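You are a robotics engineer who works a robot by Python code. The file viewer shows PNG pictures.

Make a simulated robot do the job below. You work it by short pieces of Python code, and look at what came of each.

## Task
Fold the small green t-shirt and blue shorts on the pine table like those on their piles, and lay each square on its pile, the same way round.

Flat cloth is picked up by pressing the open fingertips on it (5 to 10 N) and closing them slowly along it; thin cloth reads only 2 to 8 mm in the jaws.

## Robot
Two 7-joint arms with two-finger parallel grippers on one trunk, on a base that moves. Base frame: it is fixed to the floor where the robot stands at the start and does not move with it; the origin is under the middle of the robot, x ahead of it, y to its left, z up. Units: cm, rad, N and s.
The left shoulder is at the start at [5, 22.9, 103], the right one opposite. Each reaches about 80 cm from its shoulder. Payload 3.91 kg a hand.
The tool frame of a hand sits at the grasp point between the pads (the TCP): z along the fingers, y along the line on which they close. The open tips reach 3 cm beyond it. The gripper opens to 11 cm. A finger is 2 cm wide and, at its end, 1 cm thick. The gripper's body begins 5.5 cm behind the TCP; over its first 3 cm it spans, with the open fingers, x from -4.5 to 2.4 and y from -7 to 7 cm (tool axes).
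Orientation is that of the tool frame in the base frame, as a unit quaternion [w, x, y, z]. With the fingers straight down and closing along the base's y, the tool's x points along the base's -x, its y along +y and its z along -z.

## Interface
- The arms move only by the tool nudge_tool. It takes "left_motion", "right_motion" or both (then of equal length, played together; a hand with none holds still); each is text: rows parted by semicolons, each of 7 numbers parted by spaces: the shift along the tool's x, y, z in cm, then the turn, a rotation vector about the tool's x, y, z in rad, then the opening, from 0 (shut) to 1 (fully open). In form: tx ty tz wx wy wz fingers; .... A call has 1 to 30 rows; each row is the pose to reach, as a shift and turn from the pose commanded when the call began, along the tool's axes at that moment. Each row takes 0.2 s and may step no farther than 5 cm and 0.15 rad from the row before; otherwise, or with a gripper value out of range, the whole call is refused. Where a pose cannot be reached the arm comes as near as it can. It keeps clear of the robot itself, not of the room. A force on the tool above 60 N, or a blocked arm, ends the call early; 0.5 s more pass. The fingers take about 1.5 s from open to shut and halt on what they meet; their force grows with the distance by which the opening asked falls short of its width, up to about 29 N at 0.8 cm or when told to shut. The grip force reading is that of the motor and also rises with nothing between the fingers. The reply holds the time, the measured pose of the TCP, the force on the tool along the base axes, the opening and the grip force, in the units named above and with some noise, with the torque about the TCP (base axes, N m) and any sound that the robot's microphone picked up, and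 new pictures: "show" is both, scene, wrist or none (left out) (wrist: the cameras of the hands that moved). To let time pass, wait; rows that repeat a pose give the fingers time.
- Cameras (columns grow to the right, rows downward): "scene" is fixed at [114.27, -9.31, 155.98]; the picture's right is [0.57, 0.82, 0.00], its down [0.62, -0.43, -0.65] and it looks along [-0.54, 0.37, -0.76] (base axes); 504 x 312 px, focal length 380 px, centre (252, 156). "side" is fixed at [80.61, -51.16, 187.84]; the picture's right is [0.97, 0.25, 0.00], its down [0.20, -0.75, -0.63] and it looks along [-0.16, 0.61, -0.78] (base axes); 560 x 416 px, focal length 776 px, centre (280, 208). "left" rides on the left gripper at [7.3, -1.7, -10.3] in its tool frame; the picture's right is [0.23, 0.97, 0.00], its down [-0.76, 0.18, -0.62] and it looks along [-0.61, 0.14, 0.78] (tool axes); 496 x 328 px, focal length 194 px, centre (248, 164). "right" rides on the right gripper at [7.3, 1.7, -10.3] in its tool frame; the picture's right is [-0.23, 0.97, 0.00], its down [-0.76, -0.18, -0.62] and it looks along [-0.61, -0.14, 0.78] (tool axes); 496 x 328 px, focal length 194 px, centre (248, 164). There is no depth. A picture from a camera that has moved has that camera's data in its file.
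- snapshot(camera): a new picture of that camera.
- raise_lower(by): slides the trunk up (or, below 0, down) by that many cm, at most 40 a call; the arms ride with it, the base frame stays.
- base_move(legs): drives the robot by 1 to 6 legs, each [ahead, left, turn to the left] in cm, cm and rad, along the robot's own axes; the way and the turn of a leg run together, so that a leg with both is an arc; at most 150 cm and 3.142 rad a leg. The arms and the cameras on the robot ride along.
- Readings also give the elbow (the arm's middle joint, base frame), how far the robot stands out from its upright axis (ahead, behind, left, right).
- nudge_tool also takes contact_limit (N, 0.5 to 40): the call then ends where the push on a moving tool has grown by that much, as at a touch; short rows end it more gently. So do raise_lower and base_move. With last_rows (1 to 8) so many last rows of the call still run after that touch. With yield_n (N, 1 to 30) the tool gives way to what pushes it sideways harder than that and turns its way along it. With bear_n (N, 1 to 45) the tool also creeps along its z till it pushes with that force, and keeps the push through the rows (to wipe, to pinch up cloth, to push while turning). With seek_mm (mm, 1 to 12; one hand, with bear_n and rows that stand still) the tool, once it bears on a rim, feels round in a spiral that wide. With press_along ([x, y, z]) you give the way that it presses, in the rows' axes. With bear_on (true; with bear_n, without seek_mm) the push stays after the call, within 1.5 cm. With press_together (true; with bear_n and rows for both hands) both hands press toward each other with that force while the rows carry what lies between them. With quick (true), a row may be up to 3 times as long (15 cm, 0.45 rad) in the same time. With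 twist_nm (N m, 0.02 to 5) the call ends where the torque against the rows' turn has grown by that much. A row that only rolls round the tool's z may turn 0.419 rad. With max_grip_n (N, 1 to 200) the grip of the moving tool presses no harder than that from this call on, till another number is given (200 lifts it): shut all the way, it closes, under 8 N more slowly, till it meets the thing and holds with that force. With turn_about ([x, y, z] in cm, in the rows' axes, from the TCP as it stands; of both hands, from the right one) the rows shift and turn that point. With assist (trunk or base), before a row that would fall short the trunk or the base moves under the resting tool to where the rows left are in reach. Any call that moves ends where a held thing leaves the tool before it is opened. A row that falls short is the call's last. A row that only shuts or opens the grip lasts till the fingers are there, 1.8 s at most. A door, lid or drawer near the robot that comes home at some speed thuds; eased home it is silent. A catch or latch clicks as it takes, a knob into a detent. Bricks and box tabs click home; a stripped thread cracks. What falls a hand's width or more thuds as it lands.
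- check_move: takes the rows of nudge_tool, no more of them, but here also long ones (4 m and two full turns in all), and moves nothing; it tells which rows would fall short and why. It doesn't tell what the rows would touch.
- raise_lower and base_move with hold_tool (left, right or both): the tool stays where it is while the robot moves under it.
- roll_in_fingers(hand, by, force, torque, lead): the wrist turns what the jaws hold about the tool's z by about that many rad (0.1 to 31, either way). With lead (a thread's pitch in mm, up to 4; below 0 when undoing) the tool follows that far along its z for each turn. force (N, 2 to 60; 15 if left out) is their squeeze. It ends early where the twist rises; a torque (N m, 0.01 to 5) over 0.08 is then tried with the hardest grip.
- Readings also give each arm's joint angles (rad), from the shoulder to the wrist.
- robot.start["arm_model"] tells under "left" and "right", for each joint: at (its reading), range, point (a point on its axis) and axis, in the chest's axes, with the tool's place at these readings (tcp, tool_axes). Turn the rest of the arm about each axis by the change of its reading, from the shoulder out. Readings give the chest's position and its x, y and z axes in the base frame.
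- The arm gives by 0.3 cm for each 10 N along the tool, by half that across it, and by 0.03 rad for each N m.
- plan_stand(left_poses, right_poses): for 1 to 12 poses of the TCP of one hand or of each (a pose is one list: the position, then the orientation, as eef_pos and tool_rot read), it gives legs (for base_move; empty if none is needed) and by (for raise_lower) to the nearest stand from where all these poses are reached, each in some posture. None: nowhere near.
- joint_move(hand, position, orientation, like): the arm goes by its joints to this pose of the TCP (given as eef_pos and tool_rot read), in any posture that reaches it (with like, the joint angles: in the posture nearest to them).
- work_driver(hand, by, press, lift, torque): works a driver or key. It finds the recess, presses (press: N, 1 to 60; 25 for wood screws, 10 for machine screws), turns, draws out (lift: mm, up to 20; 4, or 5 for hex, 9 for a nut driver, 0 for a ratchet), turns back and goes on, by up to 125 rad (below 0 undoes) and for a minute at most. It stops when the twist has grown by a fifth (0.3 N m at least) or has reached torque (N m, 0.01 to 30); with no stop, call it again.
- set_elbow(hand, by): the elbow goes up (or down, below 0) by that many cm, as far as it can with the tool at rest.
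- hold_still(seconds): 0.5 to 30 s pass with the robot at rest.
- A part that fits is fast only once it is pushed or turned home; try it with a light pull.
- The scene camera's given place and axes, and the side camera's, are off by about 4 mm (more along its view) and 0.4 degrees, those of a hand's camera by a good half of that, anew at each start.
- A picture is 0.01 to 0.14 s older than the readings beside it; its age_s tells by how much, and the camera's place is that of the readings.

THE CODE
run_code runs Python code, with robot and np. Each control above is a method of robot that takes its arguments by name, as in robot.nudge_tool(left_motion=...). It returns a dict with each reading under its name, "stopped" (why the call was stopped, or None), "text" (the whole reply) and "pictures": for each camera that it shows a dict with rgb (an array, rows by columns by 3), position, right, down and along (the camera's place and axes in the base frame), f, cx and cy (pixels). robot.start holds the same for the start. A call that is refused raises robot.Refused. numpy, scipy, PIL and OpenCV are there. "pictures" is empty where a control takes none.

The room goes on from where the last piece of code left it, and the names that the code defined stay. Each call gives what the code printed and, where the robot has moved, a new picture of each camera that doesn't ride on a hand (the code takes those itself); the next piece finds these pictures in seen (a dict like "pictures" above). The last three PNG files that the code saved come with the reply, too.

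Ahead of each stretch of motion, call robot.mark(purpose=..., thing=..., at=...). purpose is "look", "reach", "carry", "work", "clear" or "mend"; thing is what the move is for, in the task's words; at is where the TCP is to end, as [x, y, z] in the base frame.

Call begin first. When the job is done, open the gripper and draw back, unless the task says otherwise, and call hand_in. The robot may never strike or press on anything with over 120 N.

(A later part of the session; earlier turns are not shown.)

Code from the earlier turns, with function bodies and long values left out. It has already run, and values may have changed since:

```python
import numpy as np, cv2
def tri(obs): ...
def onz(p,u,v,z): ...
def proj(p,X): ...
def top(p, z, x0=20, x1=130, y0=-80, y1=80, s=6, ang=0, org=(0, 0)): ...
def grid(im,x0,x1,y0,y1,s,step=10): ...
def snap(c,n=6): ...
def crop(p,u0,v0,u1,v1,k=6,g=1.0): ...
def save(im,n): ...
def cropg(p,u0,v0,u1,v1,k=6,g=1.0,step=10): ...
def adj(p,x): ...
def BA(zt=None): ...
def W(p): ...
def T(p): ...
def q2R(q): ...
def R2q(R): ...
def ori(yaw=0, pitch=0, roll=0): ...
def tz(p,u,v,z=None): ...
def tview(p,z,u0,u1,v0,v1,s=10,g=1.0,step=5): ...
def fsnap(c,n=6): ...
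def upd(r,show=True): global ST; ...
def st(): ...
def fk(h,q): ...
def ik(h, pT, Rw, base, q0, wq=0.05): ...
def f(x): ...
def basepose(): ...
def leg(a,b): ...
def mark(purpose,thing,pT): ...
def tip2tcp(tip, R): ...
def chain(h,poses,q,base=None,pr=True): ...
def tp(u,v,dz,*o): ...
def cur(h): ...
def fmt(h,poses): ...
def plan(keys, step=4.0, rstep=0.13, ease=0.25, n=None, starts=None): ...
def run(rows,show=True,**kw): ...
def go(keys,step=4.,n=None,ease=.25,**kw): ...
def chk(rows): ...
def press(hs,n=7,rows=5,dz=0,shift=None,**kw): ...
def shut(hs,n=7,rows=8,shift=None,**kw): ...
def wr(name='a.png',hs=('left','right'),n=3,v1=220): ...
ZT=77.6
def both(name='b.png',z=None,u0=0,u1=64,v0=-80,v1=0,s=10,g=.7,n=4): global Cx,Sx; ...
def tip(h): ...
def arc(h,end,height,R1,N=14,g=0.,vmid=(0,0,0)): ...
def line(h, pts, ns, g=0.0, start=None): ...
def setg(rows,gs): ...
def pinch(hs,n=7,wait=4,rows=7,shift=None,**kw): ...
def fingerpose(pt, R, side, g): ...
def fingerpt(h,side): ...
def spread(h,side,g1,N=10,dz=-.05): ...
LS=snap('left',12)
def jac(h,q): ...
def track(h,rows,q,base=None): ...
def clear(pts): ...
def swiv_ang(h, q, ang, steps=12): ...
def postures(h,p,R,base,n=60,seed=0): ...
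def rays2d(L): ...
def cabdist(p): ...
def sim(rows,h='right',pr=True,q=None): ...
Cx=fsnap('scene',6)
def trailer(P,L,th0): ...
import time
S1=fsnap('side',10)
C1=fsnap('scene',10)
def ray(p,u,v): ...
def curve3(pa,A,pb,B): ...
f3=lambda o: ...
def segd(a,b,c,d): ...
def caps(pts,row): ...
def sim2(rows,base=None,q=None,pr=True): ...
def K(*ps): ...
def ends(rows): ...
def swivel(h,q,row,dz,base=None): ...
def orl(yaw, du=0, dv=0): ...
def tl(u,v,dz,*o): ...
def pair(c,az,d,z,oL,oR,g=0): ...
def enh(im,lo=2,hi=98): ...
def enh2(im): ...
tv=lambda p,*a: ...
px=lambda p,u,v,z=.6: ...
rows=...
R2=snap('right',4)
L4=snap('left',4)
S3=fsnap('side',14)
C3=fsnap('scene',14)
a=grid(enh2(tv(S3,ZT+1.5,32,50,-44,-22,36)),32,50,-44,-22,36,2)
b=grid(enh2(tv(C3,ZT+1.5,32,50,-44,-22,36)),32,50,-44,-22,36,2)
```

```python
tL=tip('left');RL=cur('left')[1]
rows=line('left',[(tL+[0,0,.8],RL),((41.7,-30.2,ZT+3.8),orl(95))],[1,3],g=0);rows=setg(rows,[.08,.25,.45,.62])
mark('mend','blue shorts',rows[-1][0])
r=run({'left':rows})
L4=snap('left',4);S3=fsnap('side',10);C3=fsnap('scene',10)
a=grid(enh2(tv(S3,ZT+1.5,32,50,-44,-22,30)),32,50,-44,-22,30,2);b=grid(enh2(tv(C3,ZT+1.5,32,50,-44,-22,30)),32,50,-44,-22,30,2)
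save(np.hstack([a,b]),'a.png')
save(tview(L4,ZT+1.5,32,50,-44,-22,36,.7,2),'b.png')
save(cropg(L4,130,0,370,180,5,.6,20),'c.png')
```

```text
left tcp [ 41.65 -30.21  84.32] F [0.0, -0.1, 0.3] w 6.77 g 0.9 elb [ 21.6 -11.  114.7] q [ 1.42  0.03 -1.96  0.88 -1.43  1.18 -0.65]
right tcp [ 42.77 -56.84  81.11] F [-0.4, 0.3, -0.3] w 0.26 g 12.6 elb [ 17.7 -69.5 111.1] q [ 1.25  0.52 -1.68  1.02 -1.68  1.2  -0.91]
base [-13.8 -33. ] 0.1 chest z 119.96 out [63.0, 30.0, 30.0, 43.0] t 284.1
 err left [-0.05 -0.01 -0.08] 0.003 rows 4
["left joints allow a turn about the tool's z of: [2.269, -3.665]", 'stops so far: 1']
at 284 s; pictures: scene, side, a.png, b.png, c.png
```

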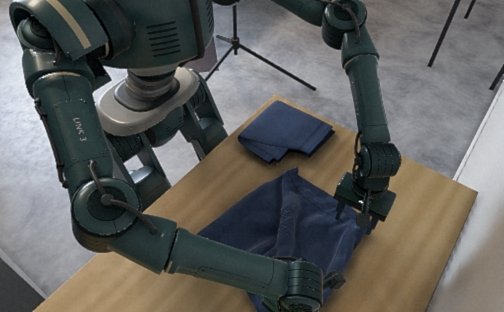

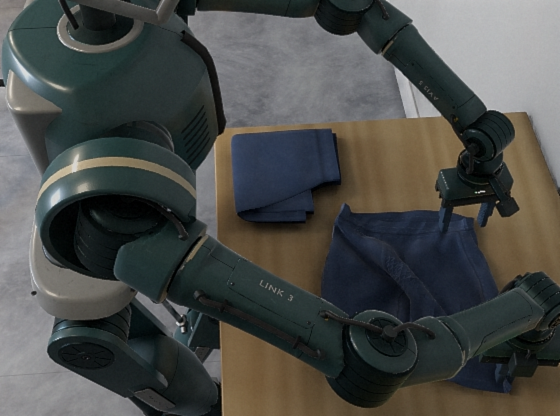

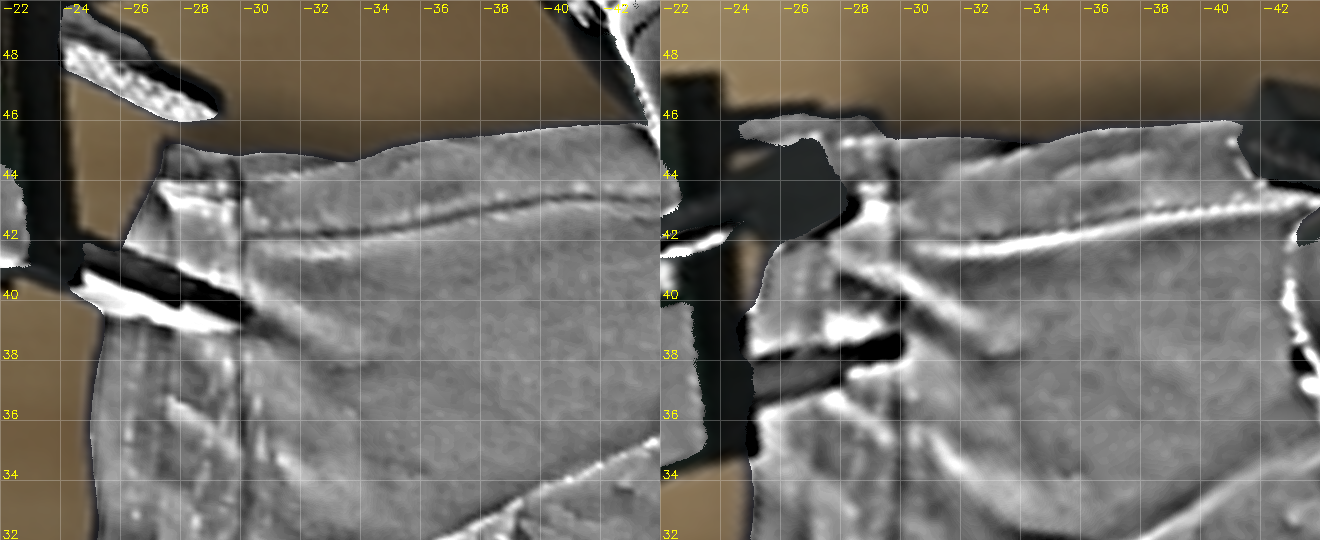

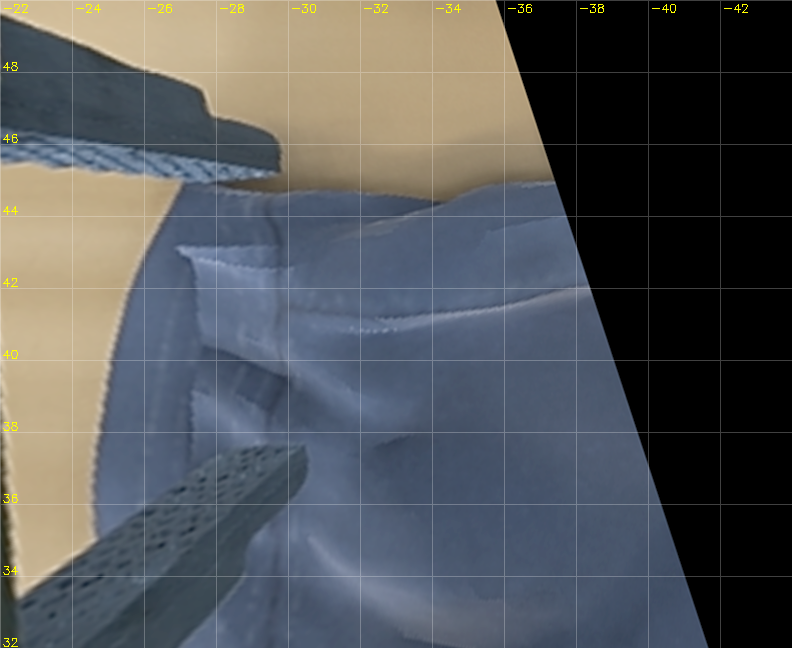

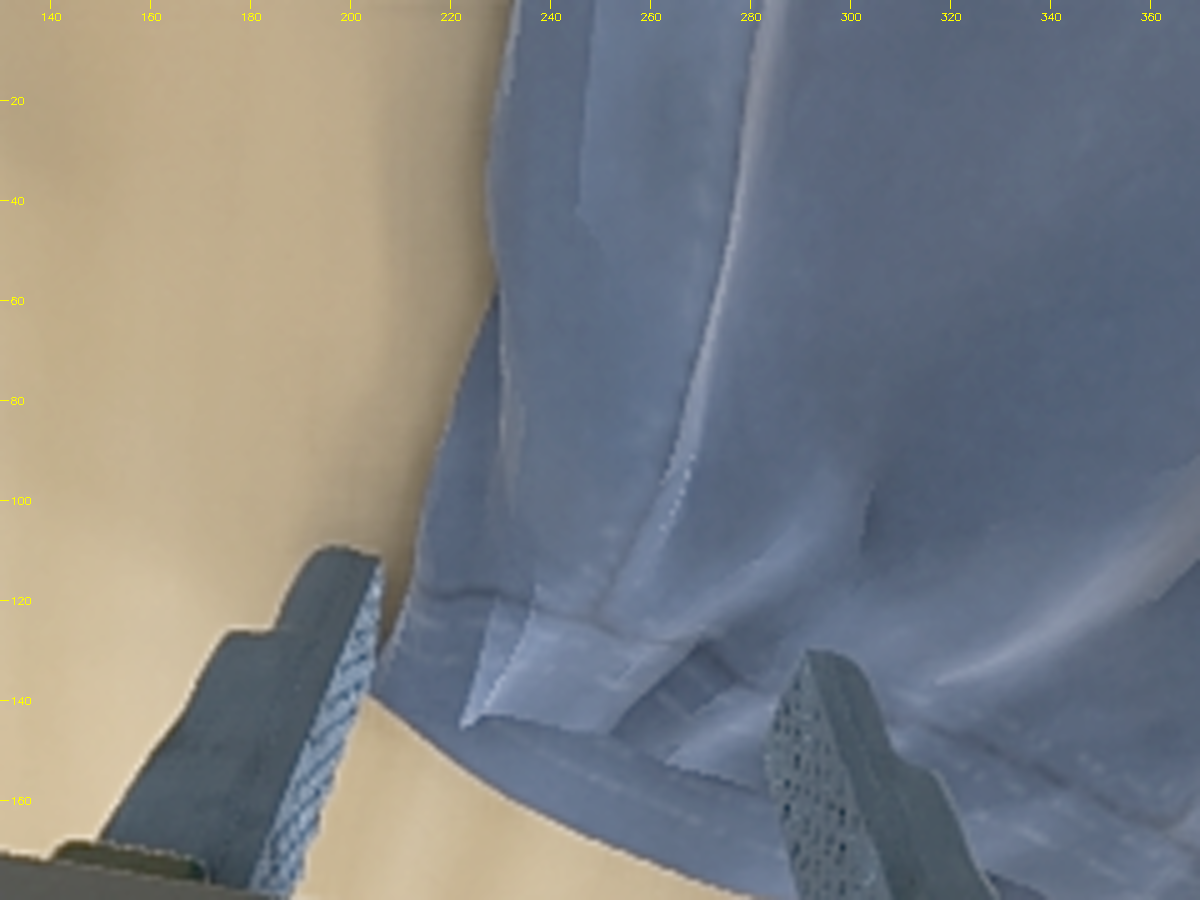

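```python
rows=plan({'left':[(*tl(42.3,-32.2,2.8,97,-3,0),.58),(*tl(42.3,-32.4,.7,97,-3,0),.58)]},step=1.6)
mark('reach','blue shorts',rows['left'][-1][0])
r=run(rows)
L4=snap('left',4);save(cropg(L4,130,0,370,180,5,.6,20),'c.png')
```

```text
left tcp [ 42.47 -32.38  81.32] F [0.0, -0.1, 0.5] w 6.44 g 0.1 elb [ 20.1 -17.  111.1] q [ 1.3  -0.16 -1.93  0.47 -1.38  1.23 -0.82]
right tcp [ 42.76 -56.84  81.11] F [-0.2, 0.3, -0.5] w 0.26 g 12.3 elb [ 17.7 -69.5 111.1] q [ 1.25  0.52 -1.68  1.02 -1.68  1.2  -0.91]
base [-13.8 -33. ] 0.1 chest z 119.97 out [63.0, 30.0, 30.0, 43.0] t 285.4
 err left [0.02 0.02 0.02] 0.005 rows 4
["left joints allow a turn about the tool's z of: [2.094, -3.84]", 'stops so far: 1']
at 285 s; pictures: scene, side, c.png
```

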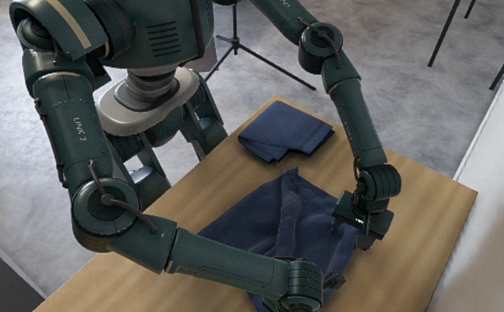

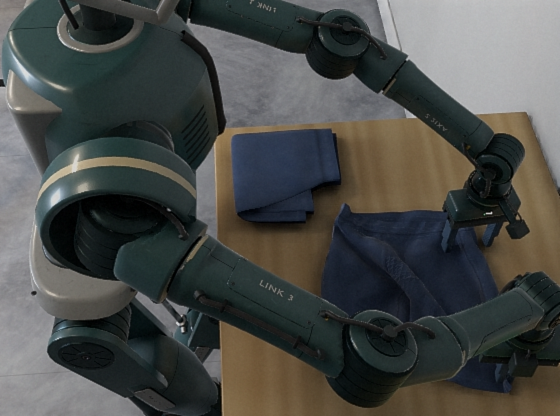

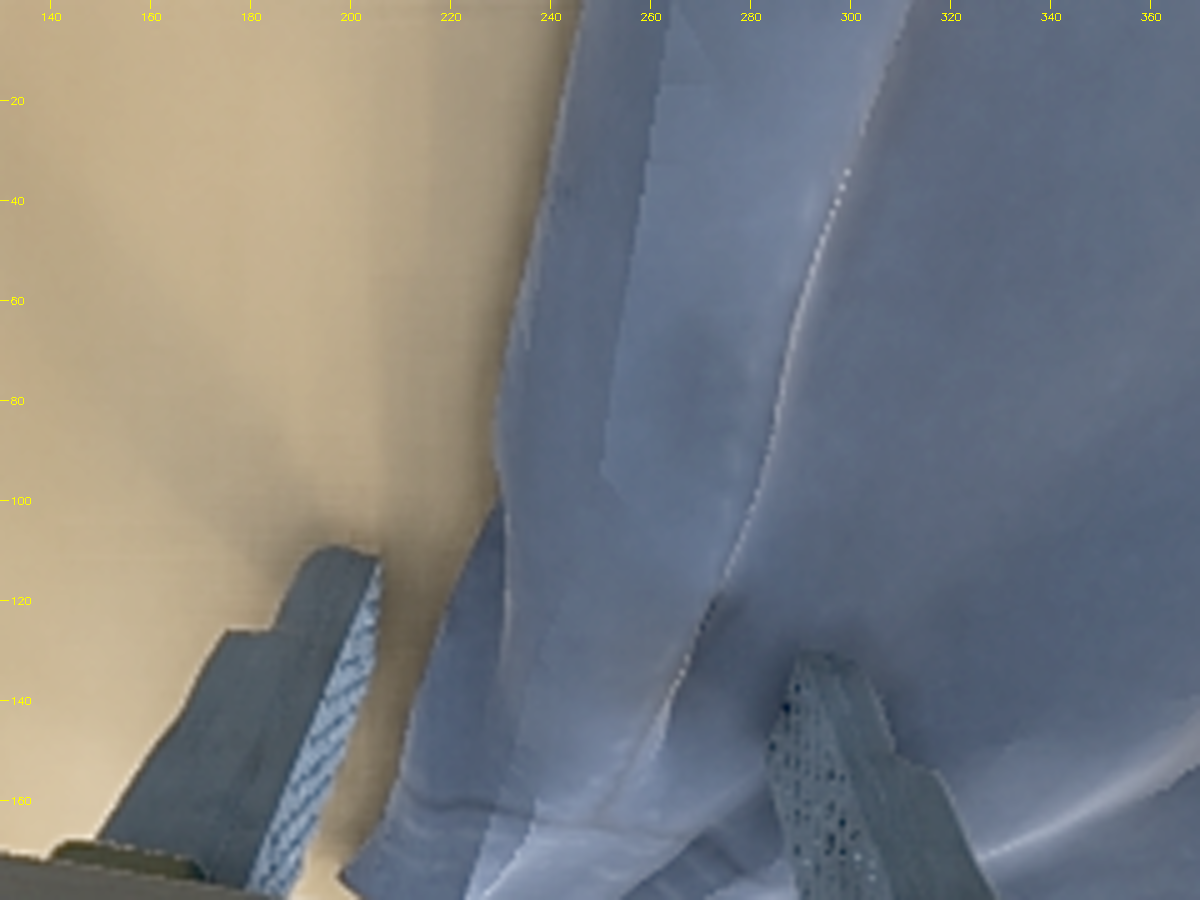

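```python
mark('work','blue shorts',cur('left')[0]+[-1.2,0,-.1])
r=shut(['left'],n=0,rows=6,shift={'left':(-1.2,-.1,-.1)})
L4=snap('left',4);save(cropg(L4,130,0,370,180,5,.6,20),'c.png')
```

```text
left tcp [ 41.28 -32.48  81.24] F [0.5, -0.2, 0.5] w 0.3 g 4.2 elb [ 20.6 -15.  111.8] q [ 1.32 -0.1  -1.95  0.63 -1.4   1.2  -0.72]
right tcp [ 42.76 -56.84  81.11] F [-0.2, 0.3, -0.4] w 0.26 g 12.8 elb [ 17.7 -69.5 111.1] q [ 1.25  0.52 -1.68  1.02 -1.68  1.2  -0.91]
base [-13.8 -33. ] 0.1 chest z 119.96 out [63.0, 30.0, 30.0, 43.0] t 286.8
 err left [0.01 0.   0.02] 0.003 rows 7
["left joints allow a turn about the tool's z of: [2.269, -3.665]", 'stops so far: 1']
at 287 s; pictures: scene, side, c.png
```

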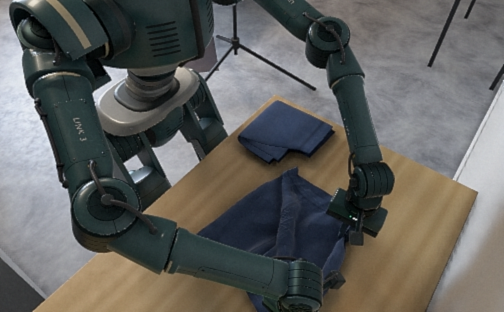

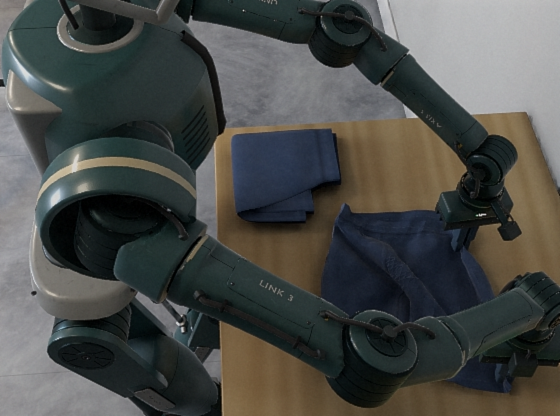

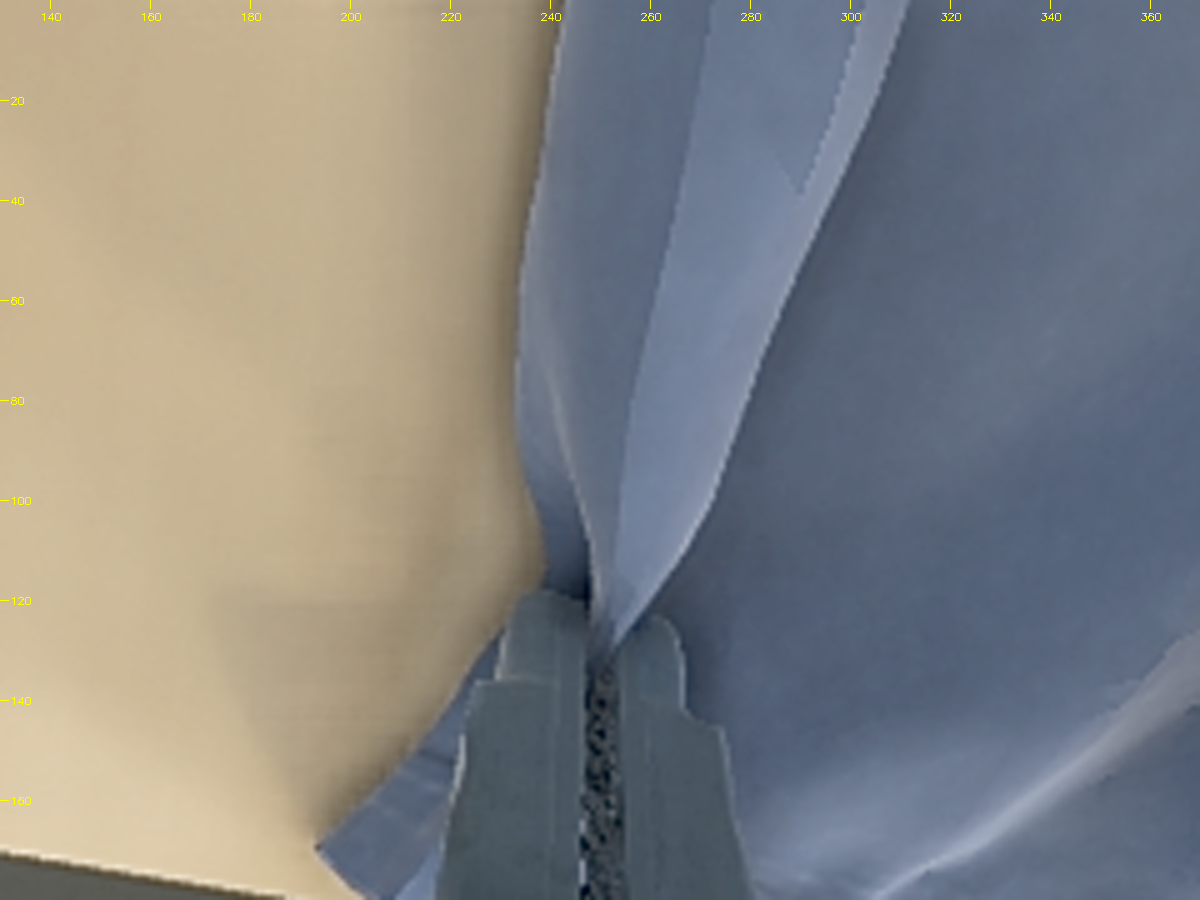

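```python
def two(uL,zL,uR,zR,du,dv,vL=-28.5,d=24.6,yL=92,yR=-90,g=0):
    dv_=np.sqrt(d*d-(uR-uL)**2-(zR-zL)**2)
    return (*tl(uL,vL,zL,yL,du,dv),g),(*tl(uR,vL-dv_,zR,yR,du,dv),g)
print(np.linalg.norm(tip('left')-tip('right')))
A=plan(K(two(41,6,42.3,6.5,3,-2,-32,24.6,95,-95),two(39.5,20,40,23,12,-8,-30.3,24.8),two(44,38,44,43,24,-12,-28.5,24.8)),step=3)
sim2(A);mark('work','blue shorts',A['right'][-1][0])
r=run(A);time.sleep(2.5)
```

```text
24.39853834071502
l err 0.0 min [ 1.36 -0.06 -1.96  0.73 -1.5   1.11 -0.67] max [ 2.02  0.41 -1.74  1.56 -1.41  1.24 -0.36] end [ 2.02  0.4  -1.74  1.44 -1.41  1.24 -0.49] elb [ 18.   0. 132.] 
r err 0.0 min [ 1.27  0.54 -1.69  1.07 -1.76  1.21 -0.89] max [ 1.98  0.72 -1.53  1.66 -1.69  1.75 -0.63] end [ 1.98  0.54 -1.53  1.42 -1.72  1.75 -0.75] elb [ 17. -70. 131.] cab 19
  arm gap 4.9 row 0 / 17
left tcp [ 42.93 -28.06 118.25] F [0.3, -0.4, -0.3] w 0.3 g 3.5 elb [ 17.7  -0.2 132.5] q [ 2.02  0.39 -1.75  1.41 -1.4   1.24 -0.51]
right tcp [ 42.89 -52.22 123.25] F [-0.4, 0.6, -1.5] w 0.26 g 11.8 elb [ 16.4 -70.1 131.2] q [ 1.99  0.54 -1.55  1.41 -1.71  1.74 -0.75]
base [-13.8 -33. ] 0.1 chest z 119.94 out [60.0, 30.0, 40.0, 43.0] t 290.6
 err left [ 0.15 -0.16 -0.03] 0.009 rows 17
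 err right [ 0.1  -0.03 -0.03] 0.001 rows 17
["left joints allow a turn about the tool's z of: [2.443, -3.84]", "right joints allow a turn about the tool's z of: [3.84, -2.094]", 'stops so far: 1']
at 291 s; pictures: scene, side
```

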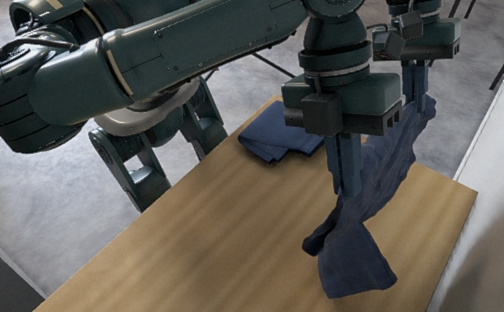

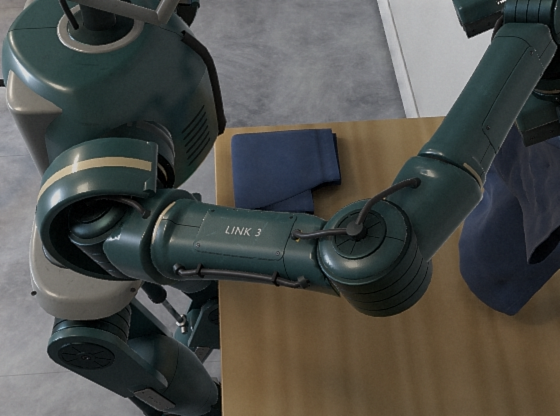

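```python
S2=fsnap('side',3);C2=fsnap('scene',3);R2=snap('right',3);L4=snap('left',3)
save(np.hstack([crop(S2,300,50,560,366,3,.5),np.pad(crop(C2,200,0,500,312,3,.5),((0,12),(0,0),(0,0)))]),'a.png')
save(np.vstack([crop(R2,0,0,496,220,2.4,.6),crop(L4,0,0,496,220,2.4,.6)]),'b.png')
```

```text
at 295 s; pictures: a.png, b.png
```

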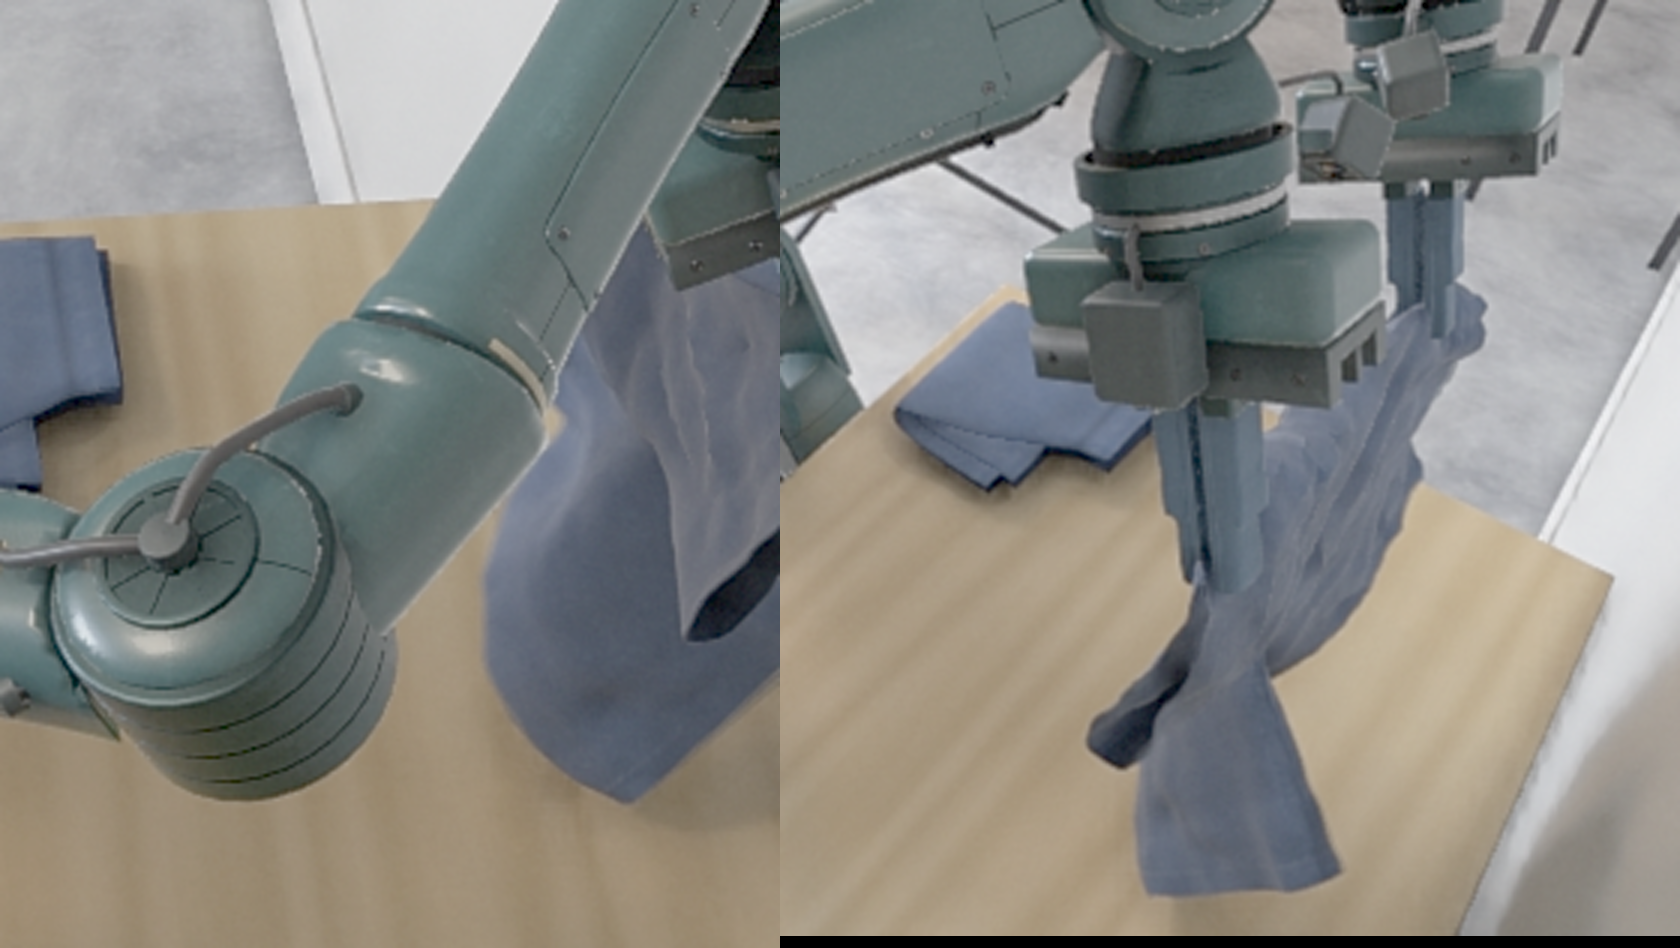

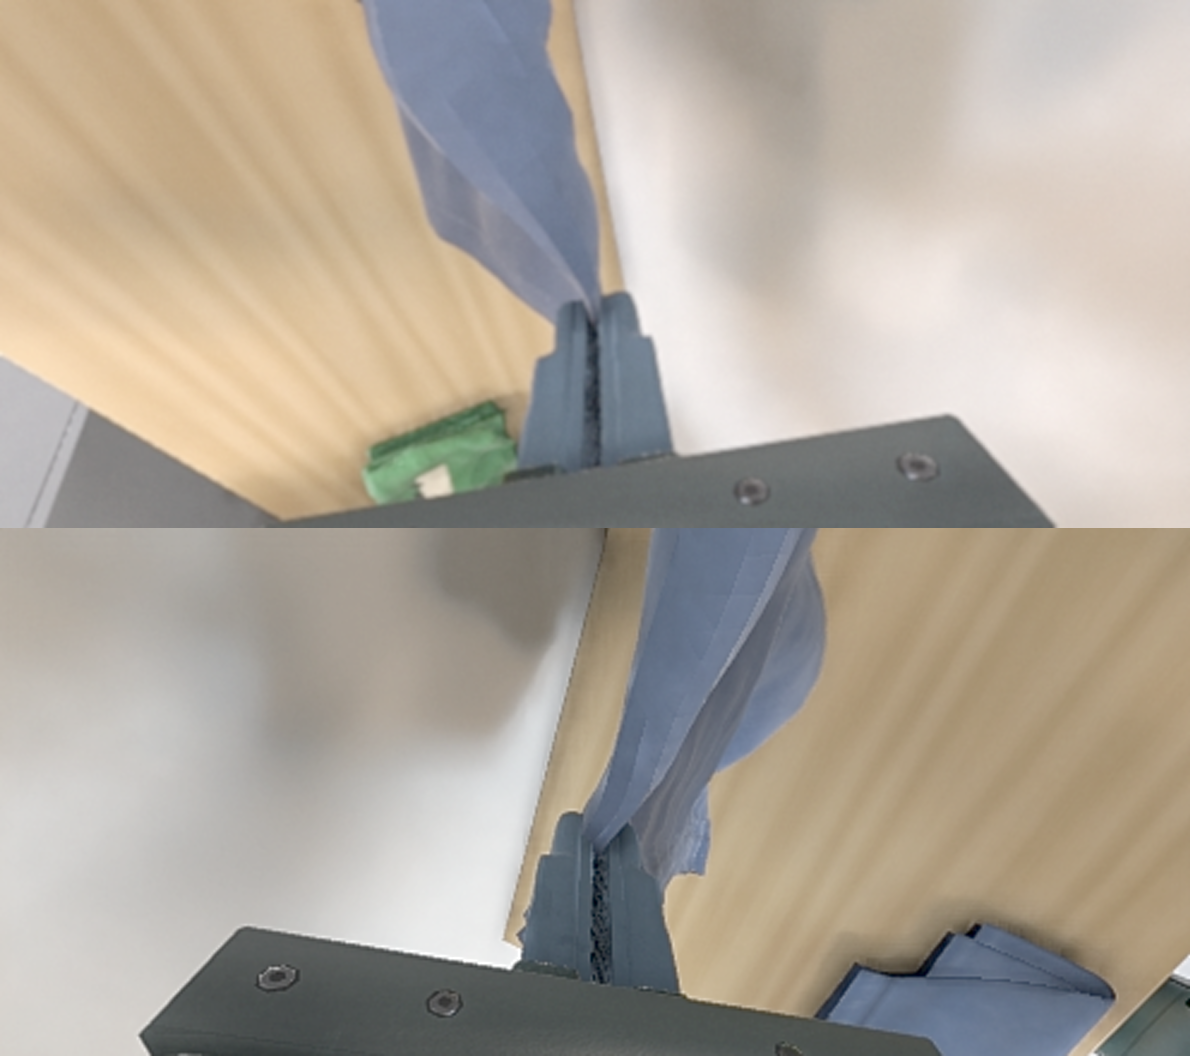

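```python
A=plan(K(two(46,35,46,40,22,-12,-29.5,25),two(36.5,25.5,36.5,30.7,16,-12,-30.5,25),two(23,13,22.5,18.2,8,-12,-31,25)),step=2.2)
sim2(A);mark('work','blue shorts',A['right'][-1][0])
r=run(A);time.sleep(1)
R2=snap('right',3);L4=snap('left',3)
both('a.png',ZT+.5,0,60,-75,-15,13,.55)
save(np.vstack([crop(R2,0,0,496,220,2.4,.6),crop(L4,0,0,496,220,2.4,.6)]),'b.png')
save(crop(Cx,170,120,400,312,5,.55),'c.png')
```

```text
l err 0.0 min [ 1.73  0.33 -2.02  1.32 -1.81  0.97 -0.55] max [ 2.01  0.46 -1.75  2.09 -1.4   1.24  0.19] end [ 1.73  0.43 -2.02  2.09 -1.81  0.97  0.19] elb [ 20.   1. 124.] 
r err 0.0 min [ 1.64  0.54 -1.75  1.35 -1.81  1.63 -0.81] max [ 1.98  0.93 -1.56  2.29 -1.7   1.73 -0.2 ] end [ 1.64  0.93 -1.75  2.29 -1.81  1.63 -0.2 ] elb [ 11. -80. 121.] cab 16
  arm gap 5.4 row 0 / 19
left tcp [ 22.64 -30.4   93.46] F [0.1, -0.3, -0.2] w 0.3 g 3.2 elb [ 19.7   1.  124.2] q [ 1.75  0.42 -2.04  2.09 -1.8   0.96  0.19]
right tcp [ 22.   -54.79  98.74] F [-0.2, 0.5, -1.1] w 0.26 g 12.7 elb [ 11.4 -79.6 120.6] q [ 1.63  0.93 -1.74  2.29 -1.8   1.64 -0.2 ]
base [-13.8 -33. ] 0.1 chest z 119.79 out [41.0, 30.0, 41.0, 53.0] t 299.4
 err left [ 0.06 -0.03 -0.05] 0.002 rows 19
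 err right [-0.08  0.04  0.03] 0.004 rows 19
["left joints allow a turn about the tool's z of: [3.316, -2.967]", "right joints allow a turn about the tool's z of: [3.142, -2.793]", 'stops so far: 1']
at 300 s; pictures: scene, side, a.png, b.png, c.png
```

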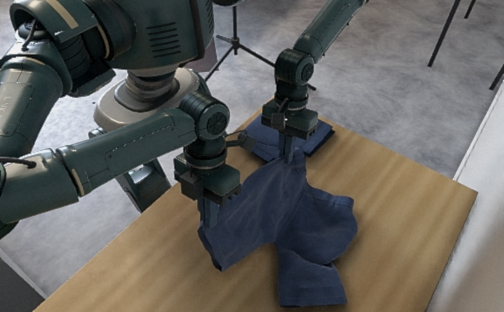

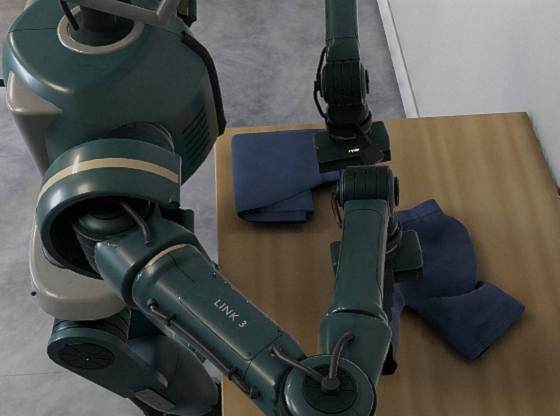

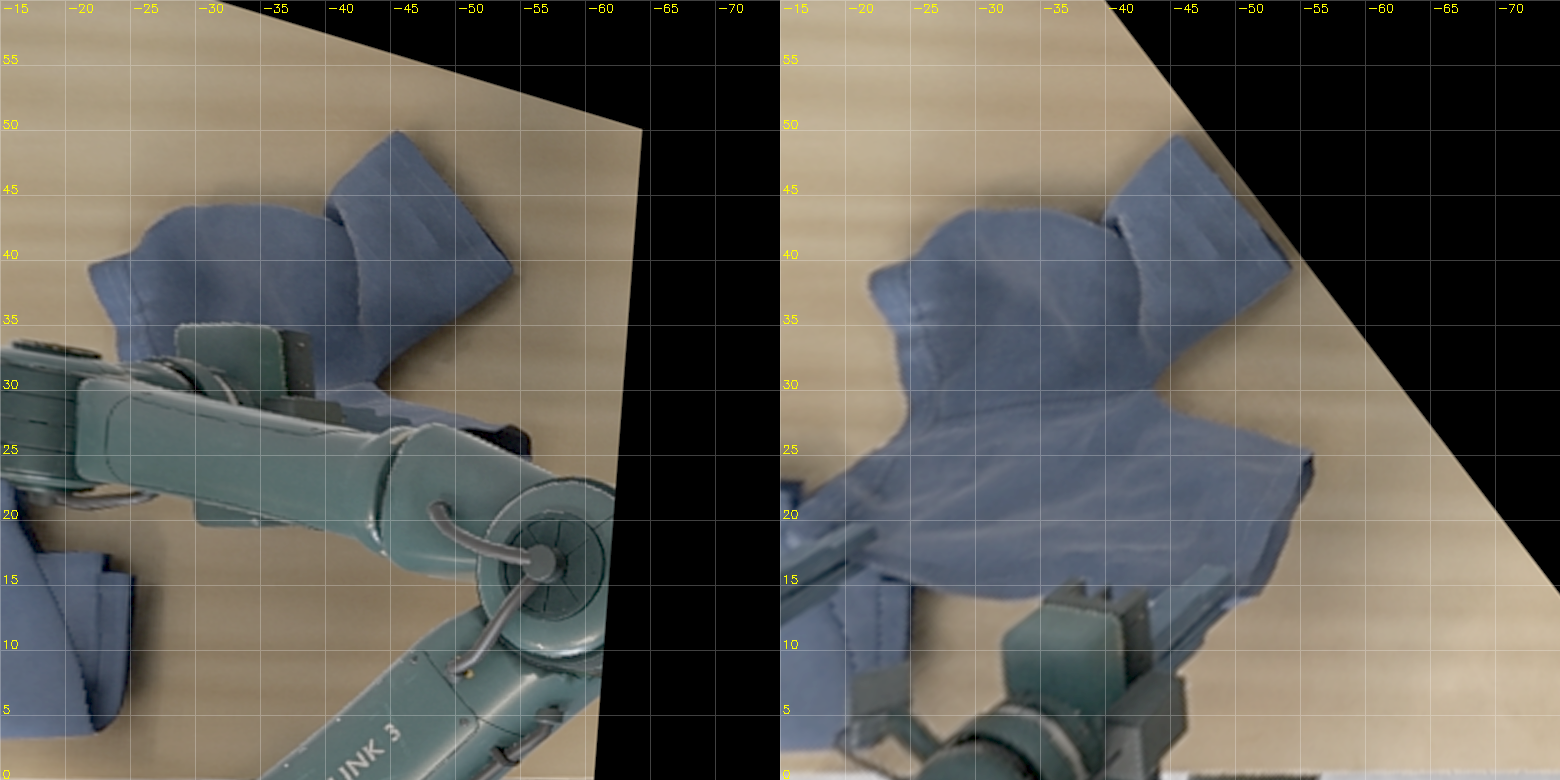

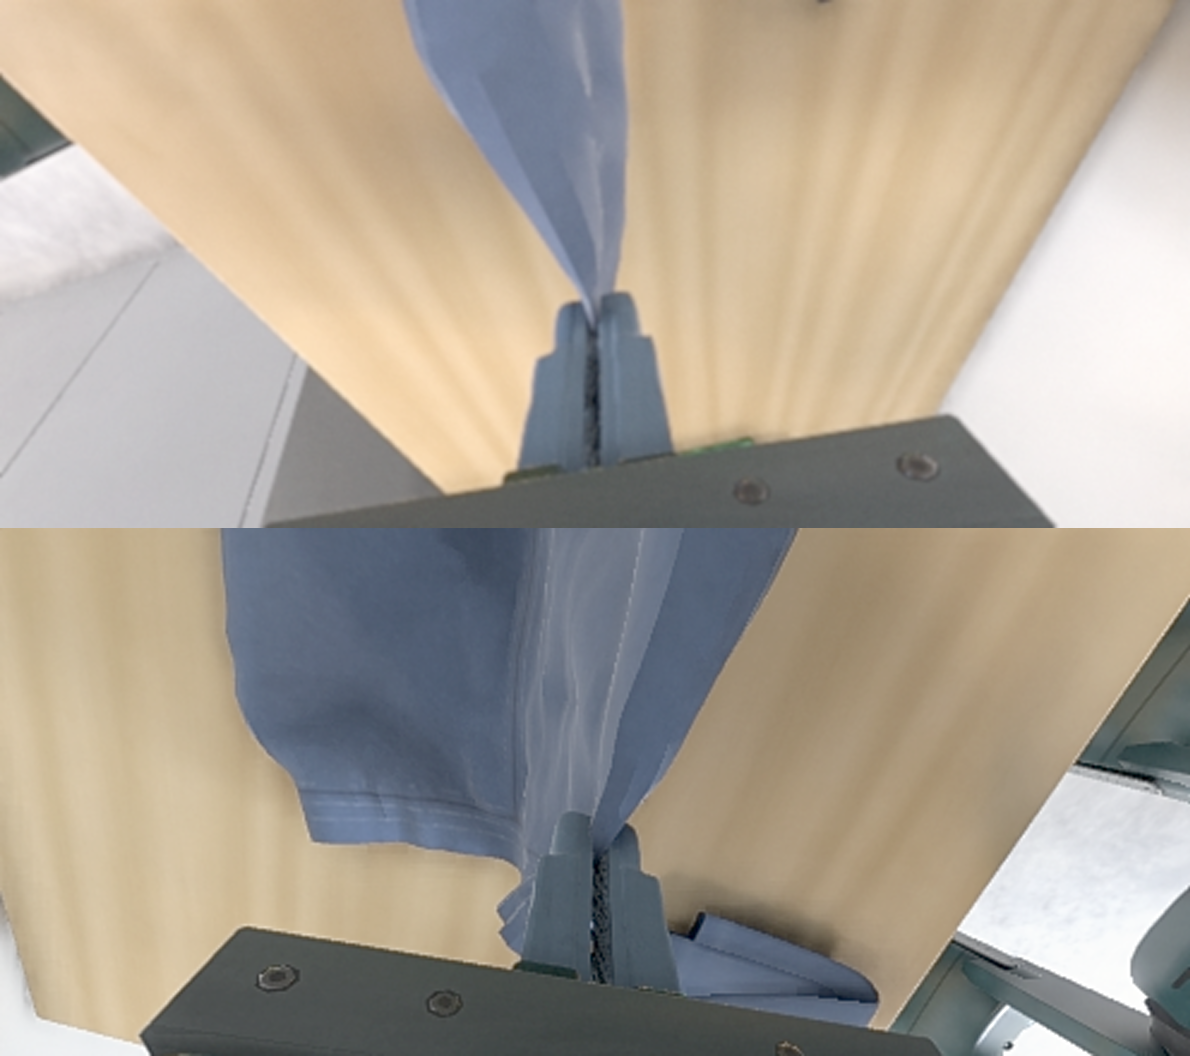

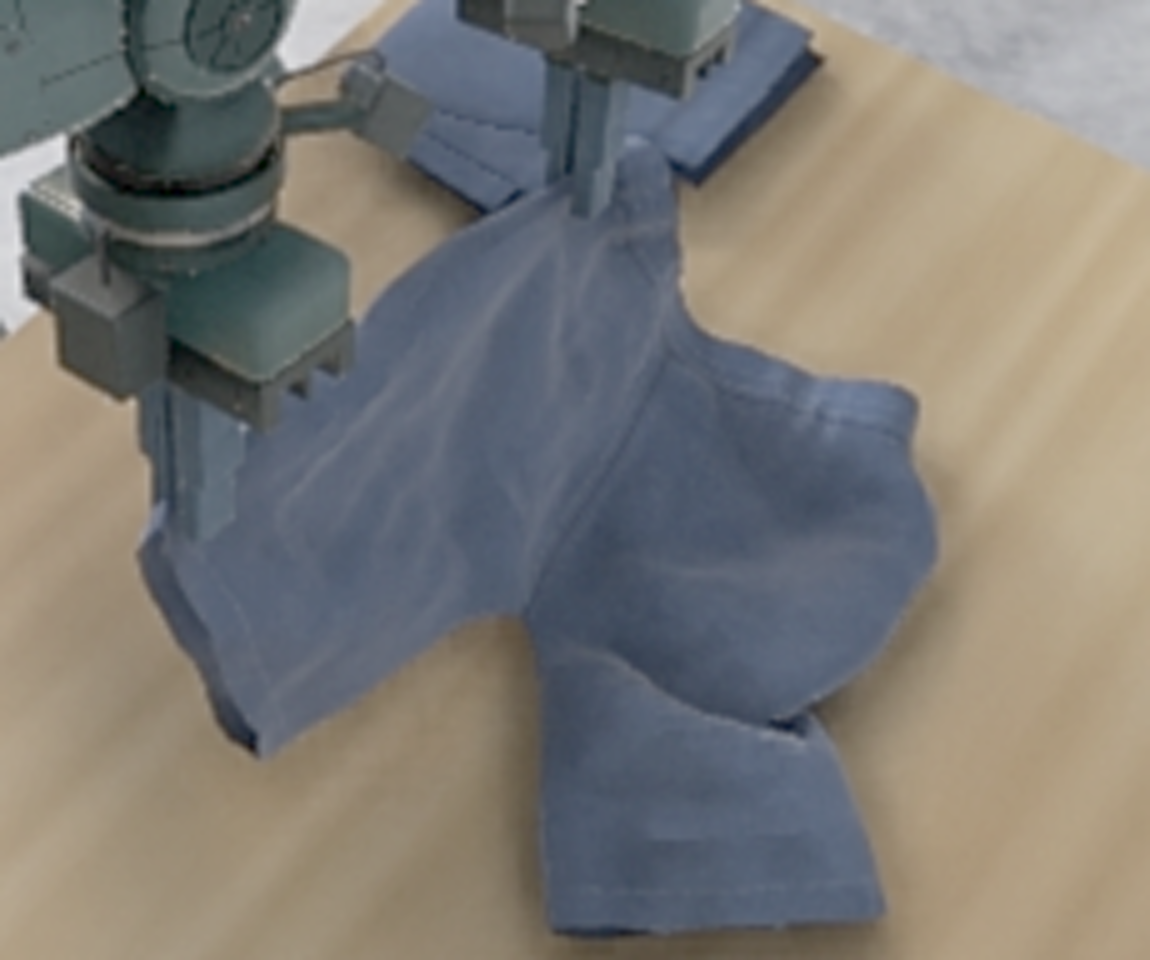

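```python
S3=fsnap('side',16);C3=fsnap('scene',16)
a=grid(enh2(tv(S3,ZT+.8,20,54,-60,-18,20)),20,54,-60,-18,20,5);b=grid(enh2(tv(C3,ZT+.8,20,54,-60,-18,20)),20,54,-60,-18,20,5)
save(np.hstack([a,b]),'a.png')
save(cropg(S3,375,190,535,385,6,.45,20),'b.png')
save(cropg(C3,190,180,370,312,7,.45,20),'c.png')
```

```text
at 300 s; pictures: a.png, b.png, c.png
```

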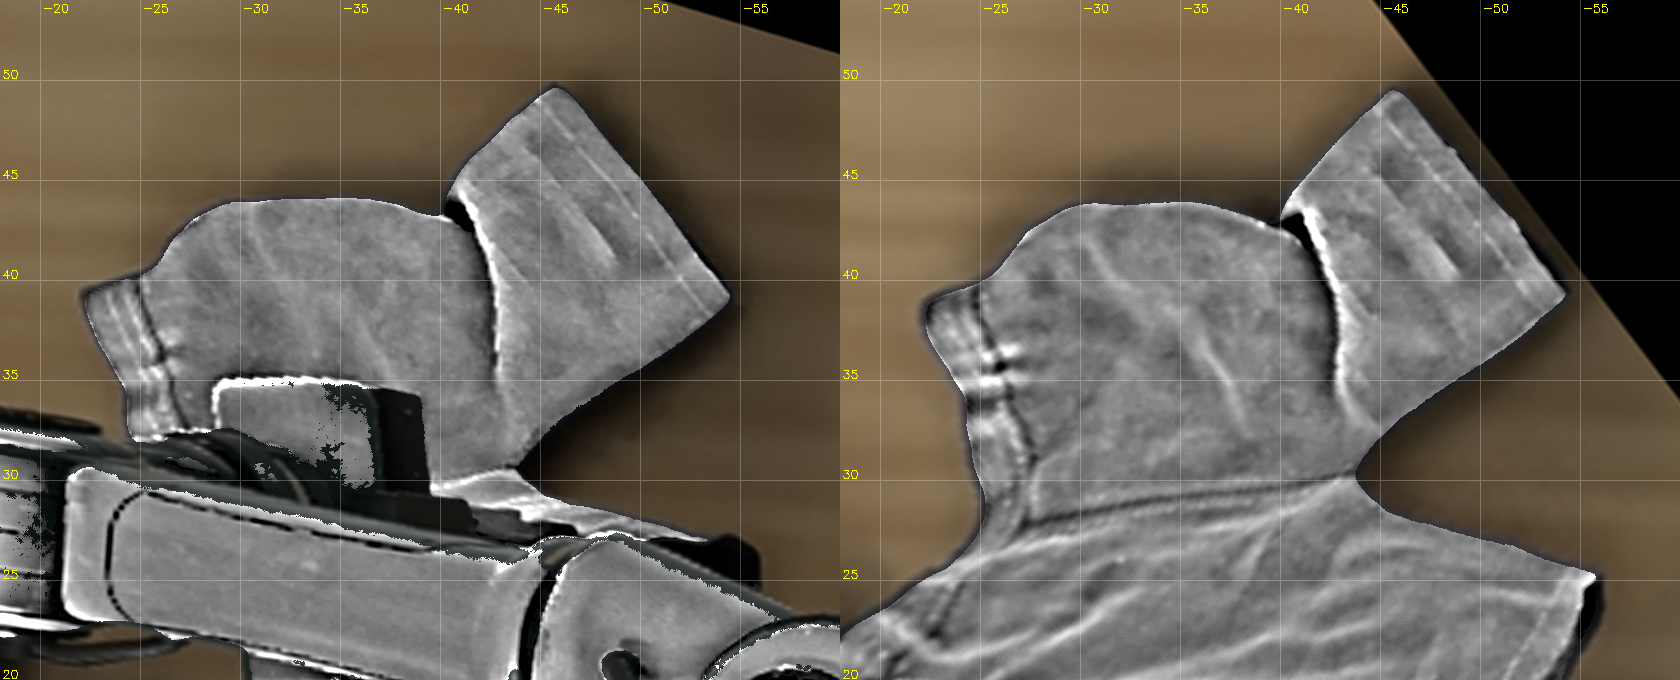

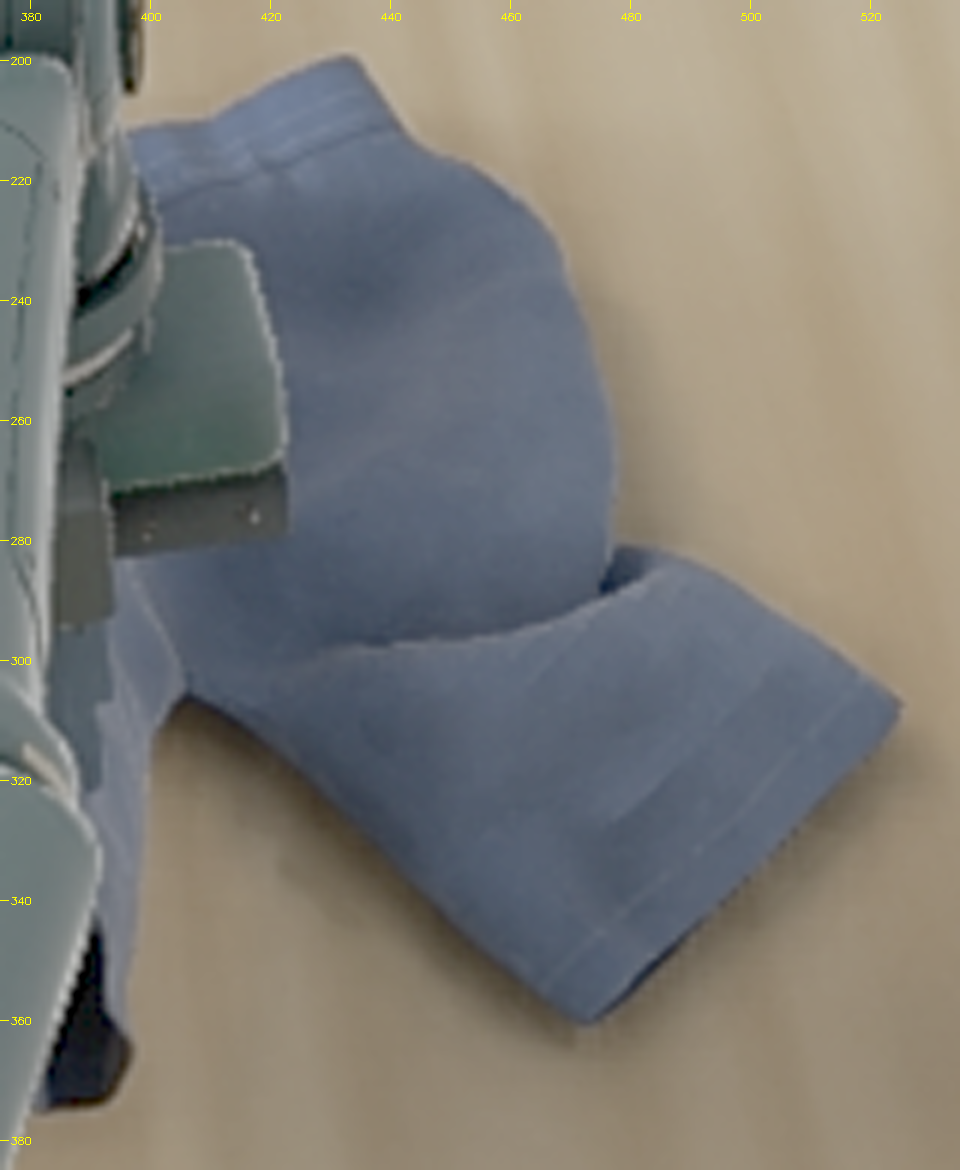

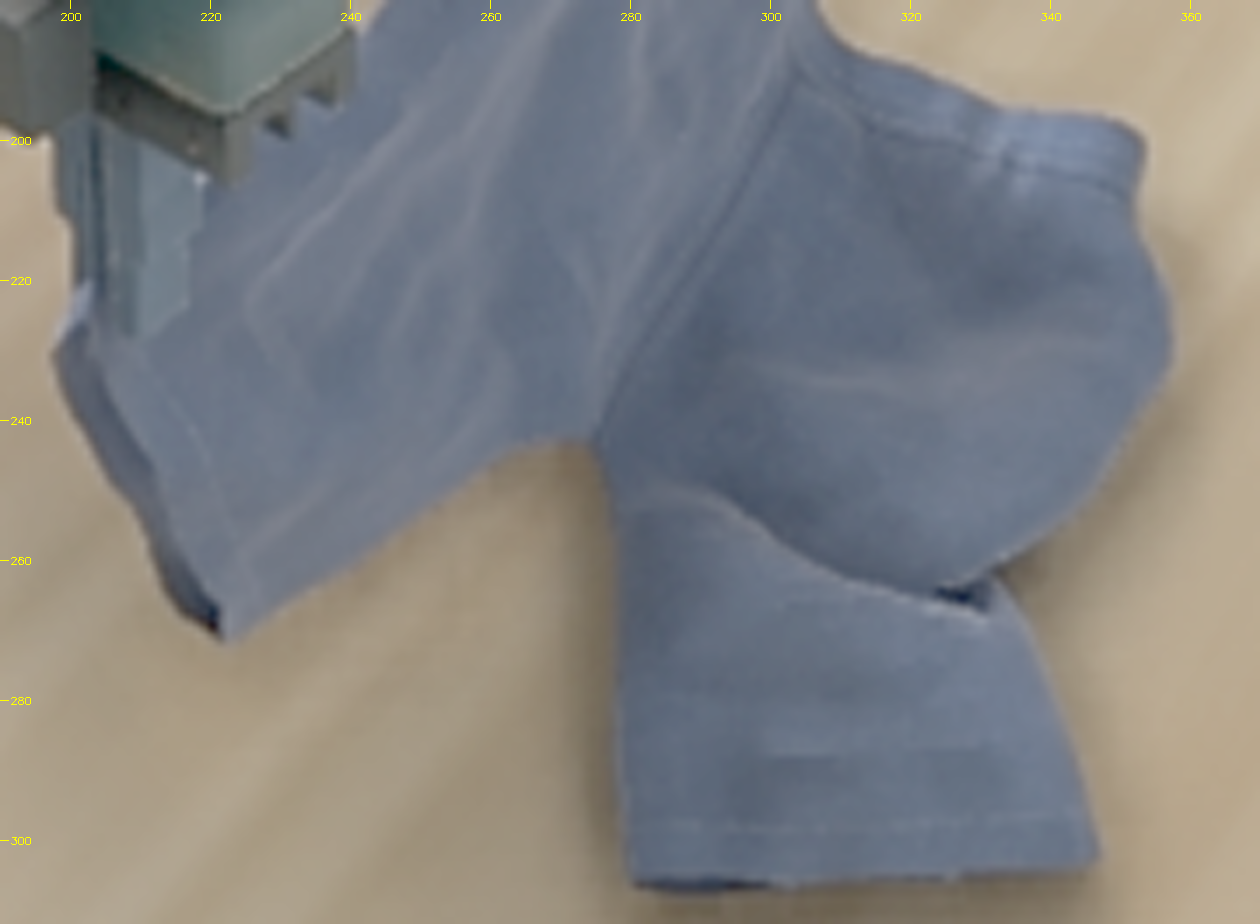

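```python
print('upper inner',f3([(C3,222,271.5),(S3,397,366)]),f3([(C3,222,271.5),(S3,393,373)]))
print('crotch',f3([(C3,275,243),(S3,406,306)]))
print('lower inner',f3([(C3,280,306),(S3,473,360.5)]),'outer',f3([(C3,347,303),(S3,525.5,307.5)]))
print('waist corner',f3([(C3,352,199),(S3,433,199.5)]),'pleat top',f3([(C3,331,268),(S3,486,285)]))
print(tip('right')-[0,0,ZT],tip('left')-[0,0,ZT])
save(np.hstack([tview(S1,ZT+2.3,0,28,-30,0,26,.5,2),tview(C1,ZT+2.3,0,28,-30,0,26,.5,2)]),'a.png')
save(enh2(tv(LS,ZT+2.3,0,28,-30,0,30)),'b.png')
```

```text
upper inner (array([ 26.47, -56.99,   4.87]), array([0.3, 0.3])) (array([ 25.99, -56.75,   2.92]), array([0.06, 0.06]))
crotch (array([ 30.44, -43.83,   0.84]), array([0.2, 0.2]))
lower inner (array([ 39.22, -54.44,   0.58]), array([0.03, 0.03])) outer (array([ 49.7 , -45.96,   1.2 ]), array([0.05, 0.05]))
waist corner (array([ 38.79, -23.34,   2.36]), array([0., 0.])) pleat top (array([ 43.63, -42.39,   3.18]), array([0.07, 0.07]))
[ 22.42031634 -55.41836699  18.23702393] [ 23.05851417 -31.02964803  12.95550168]
at 300 s; pictures: a.png, b.png
```

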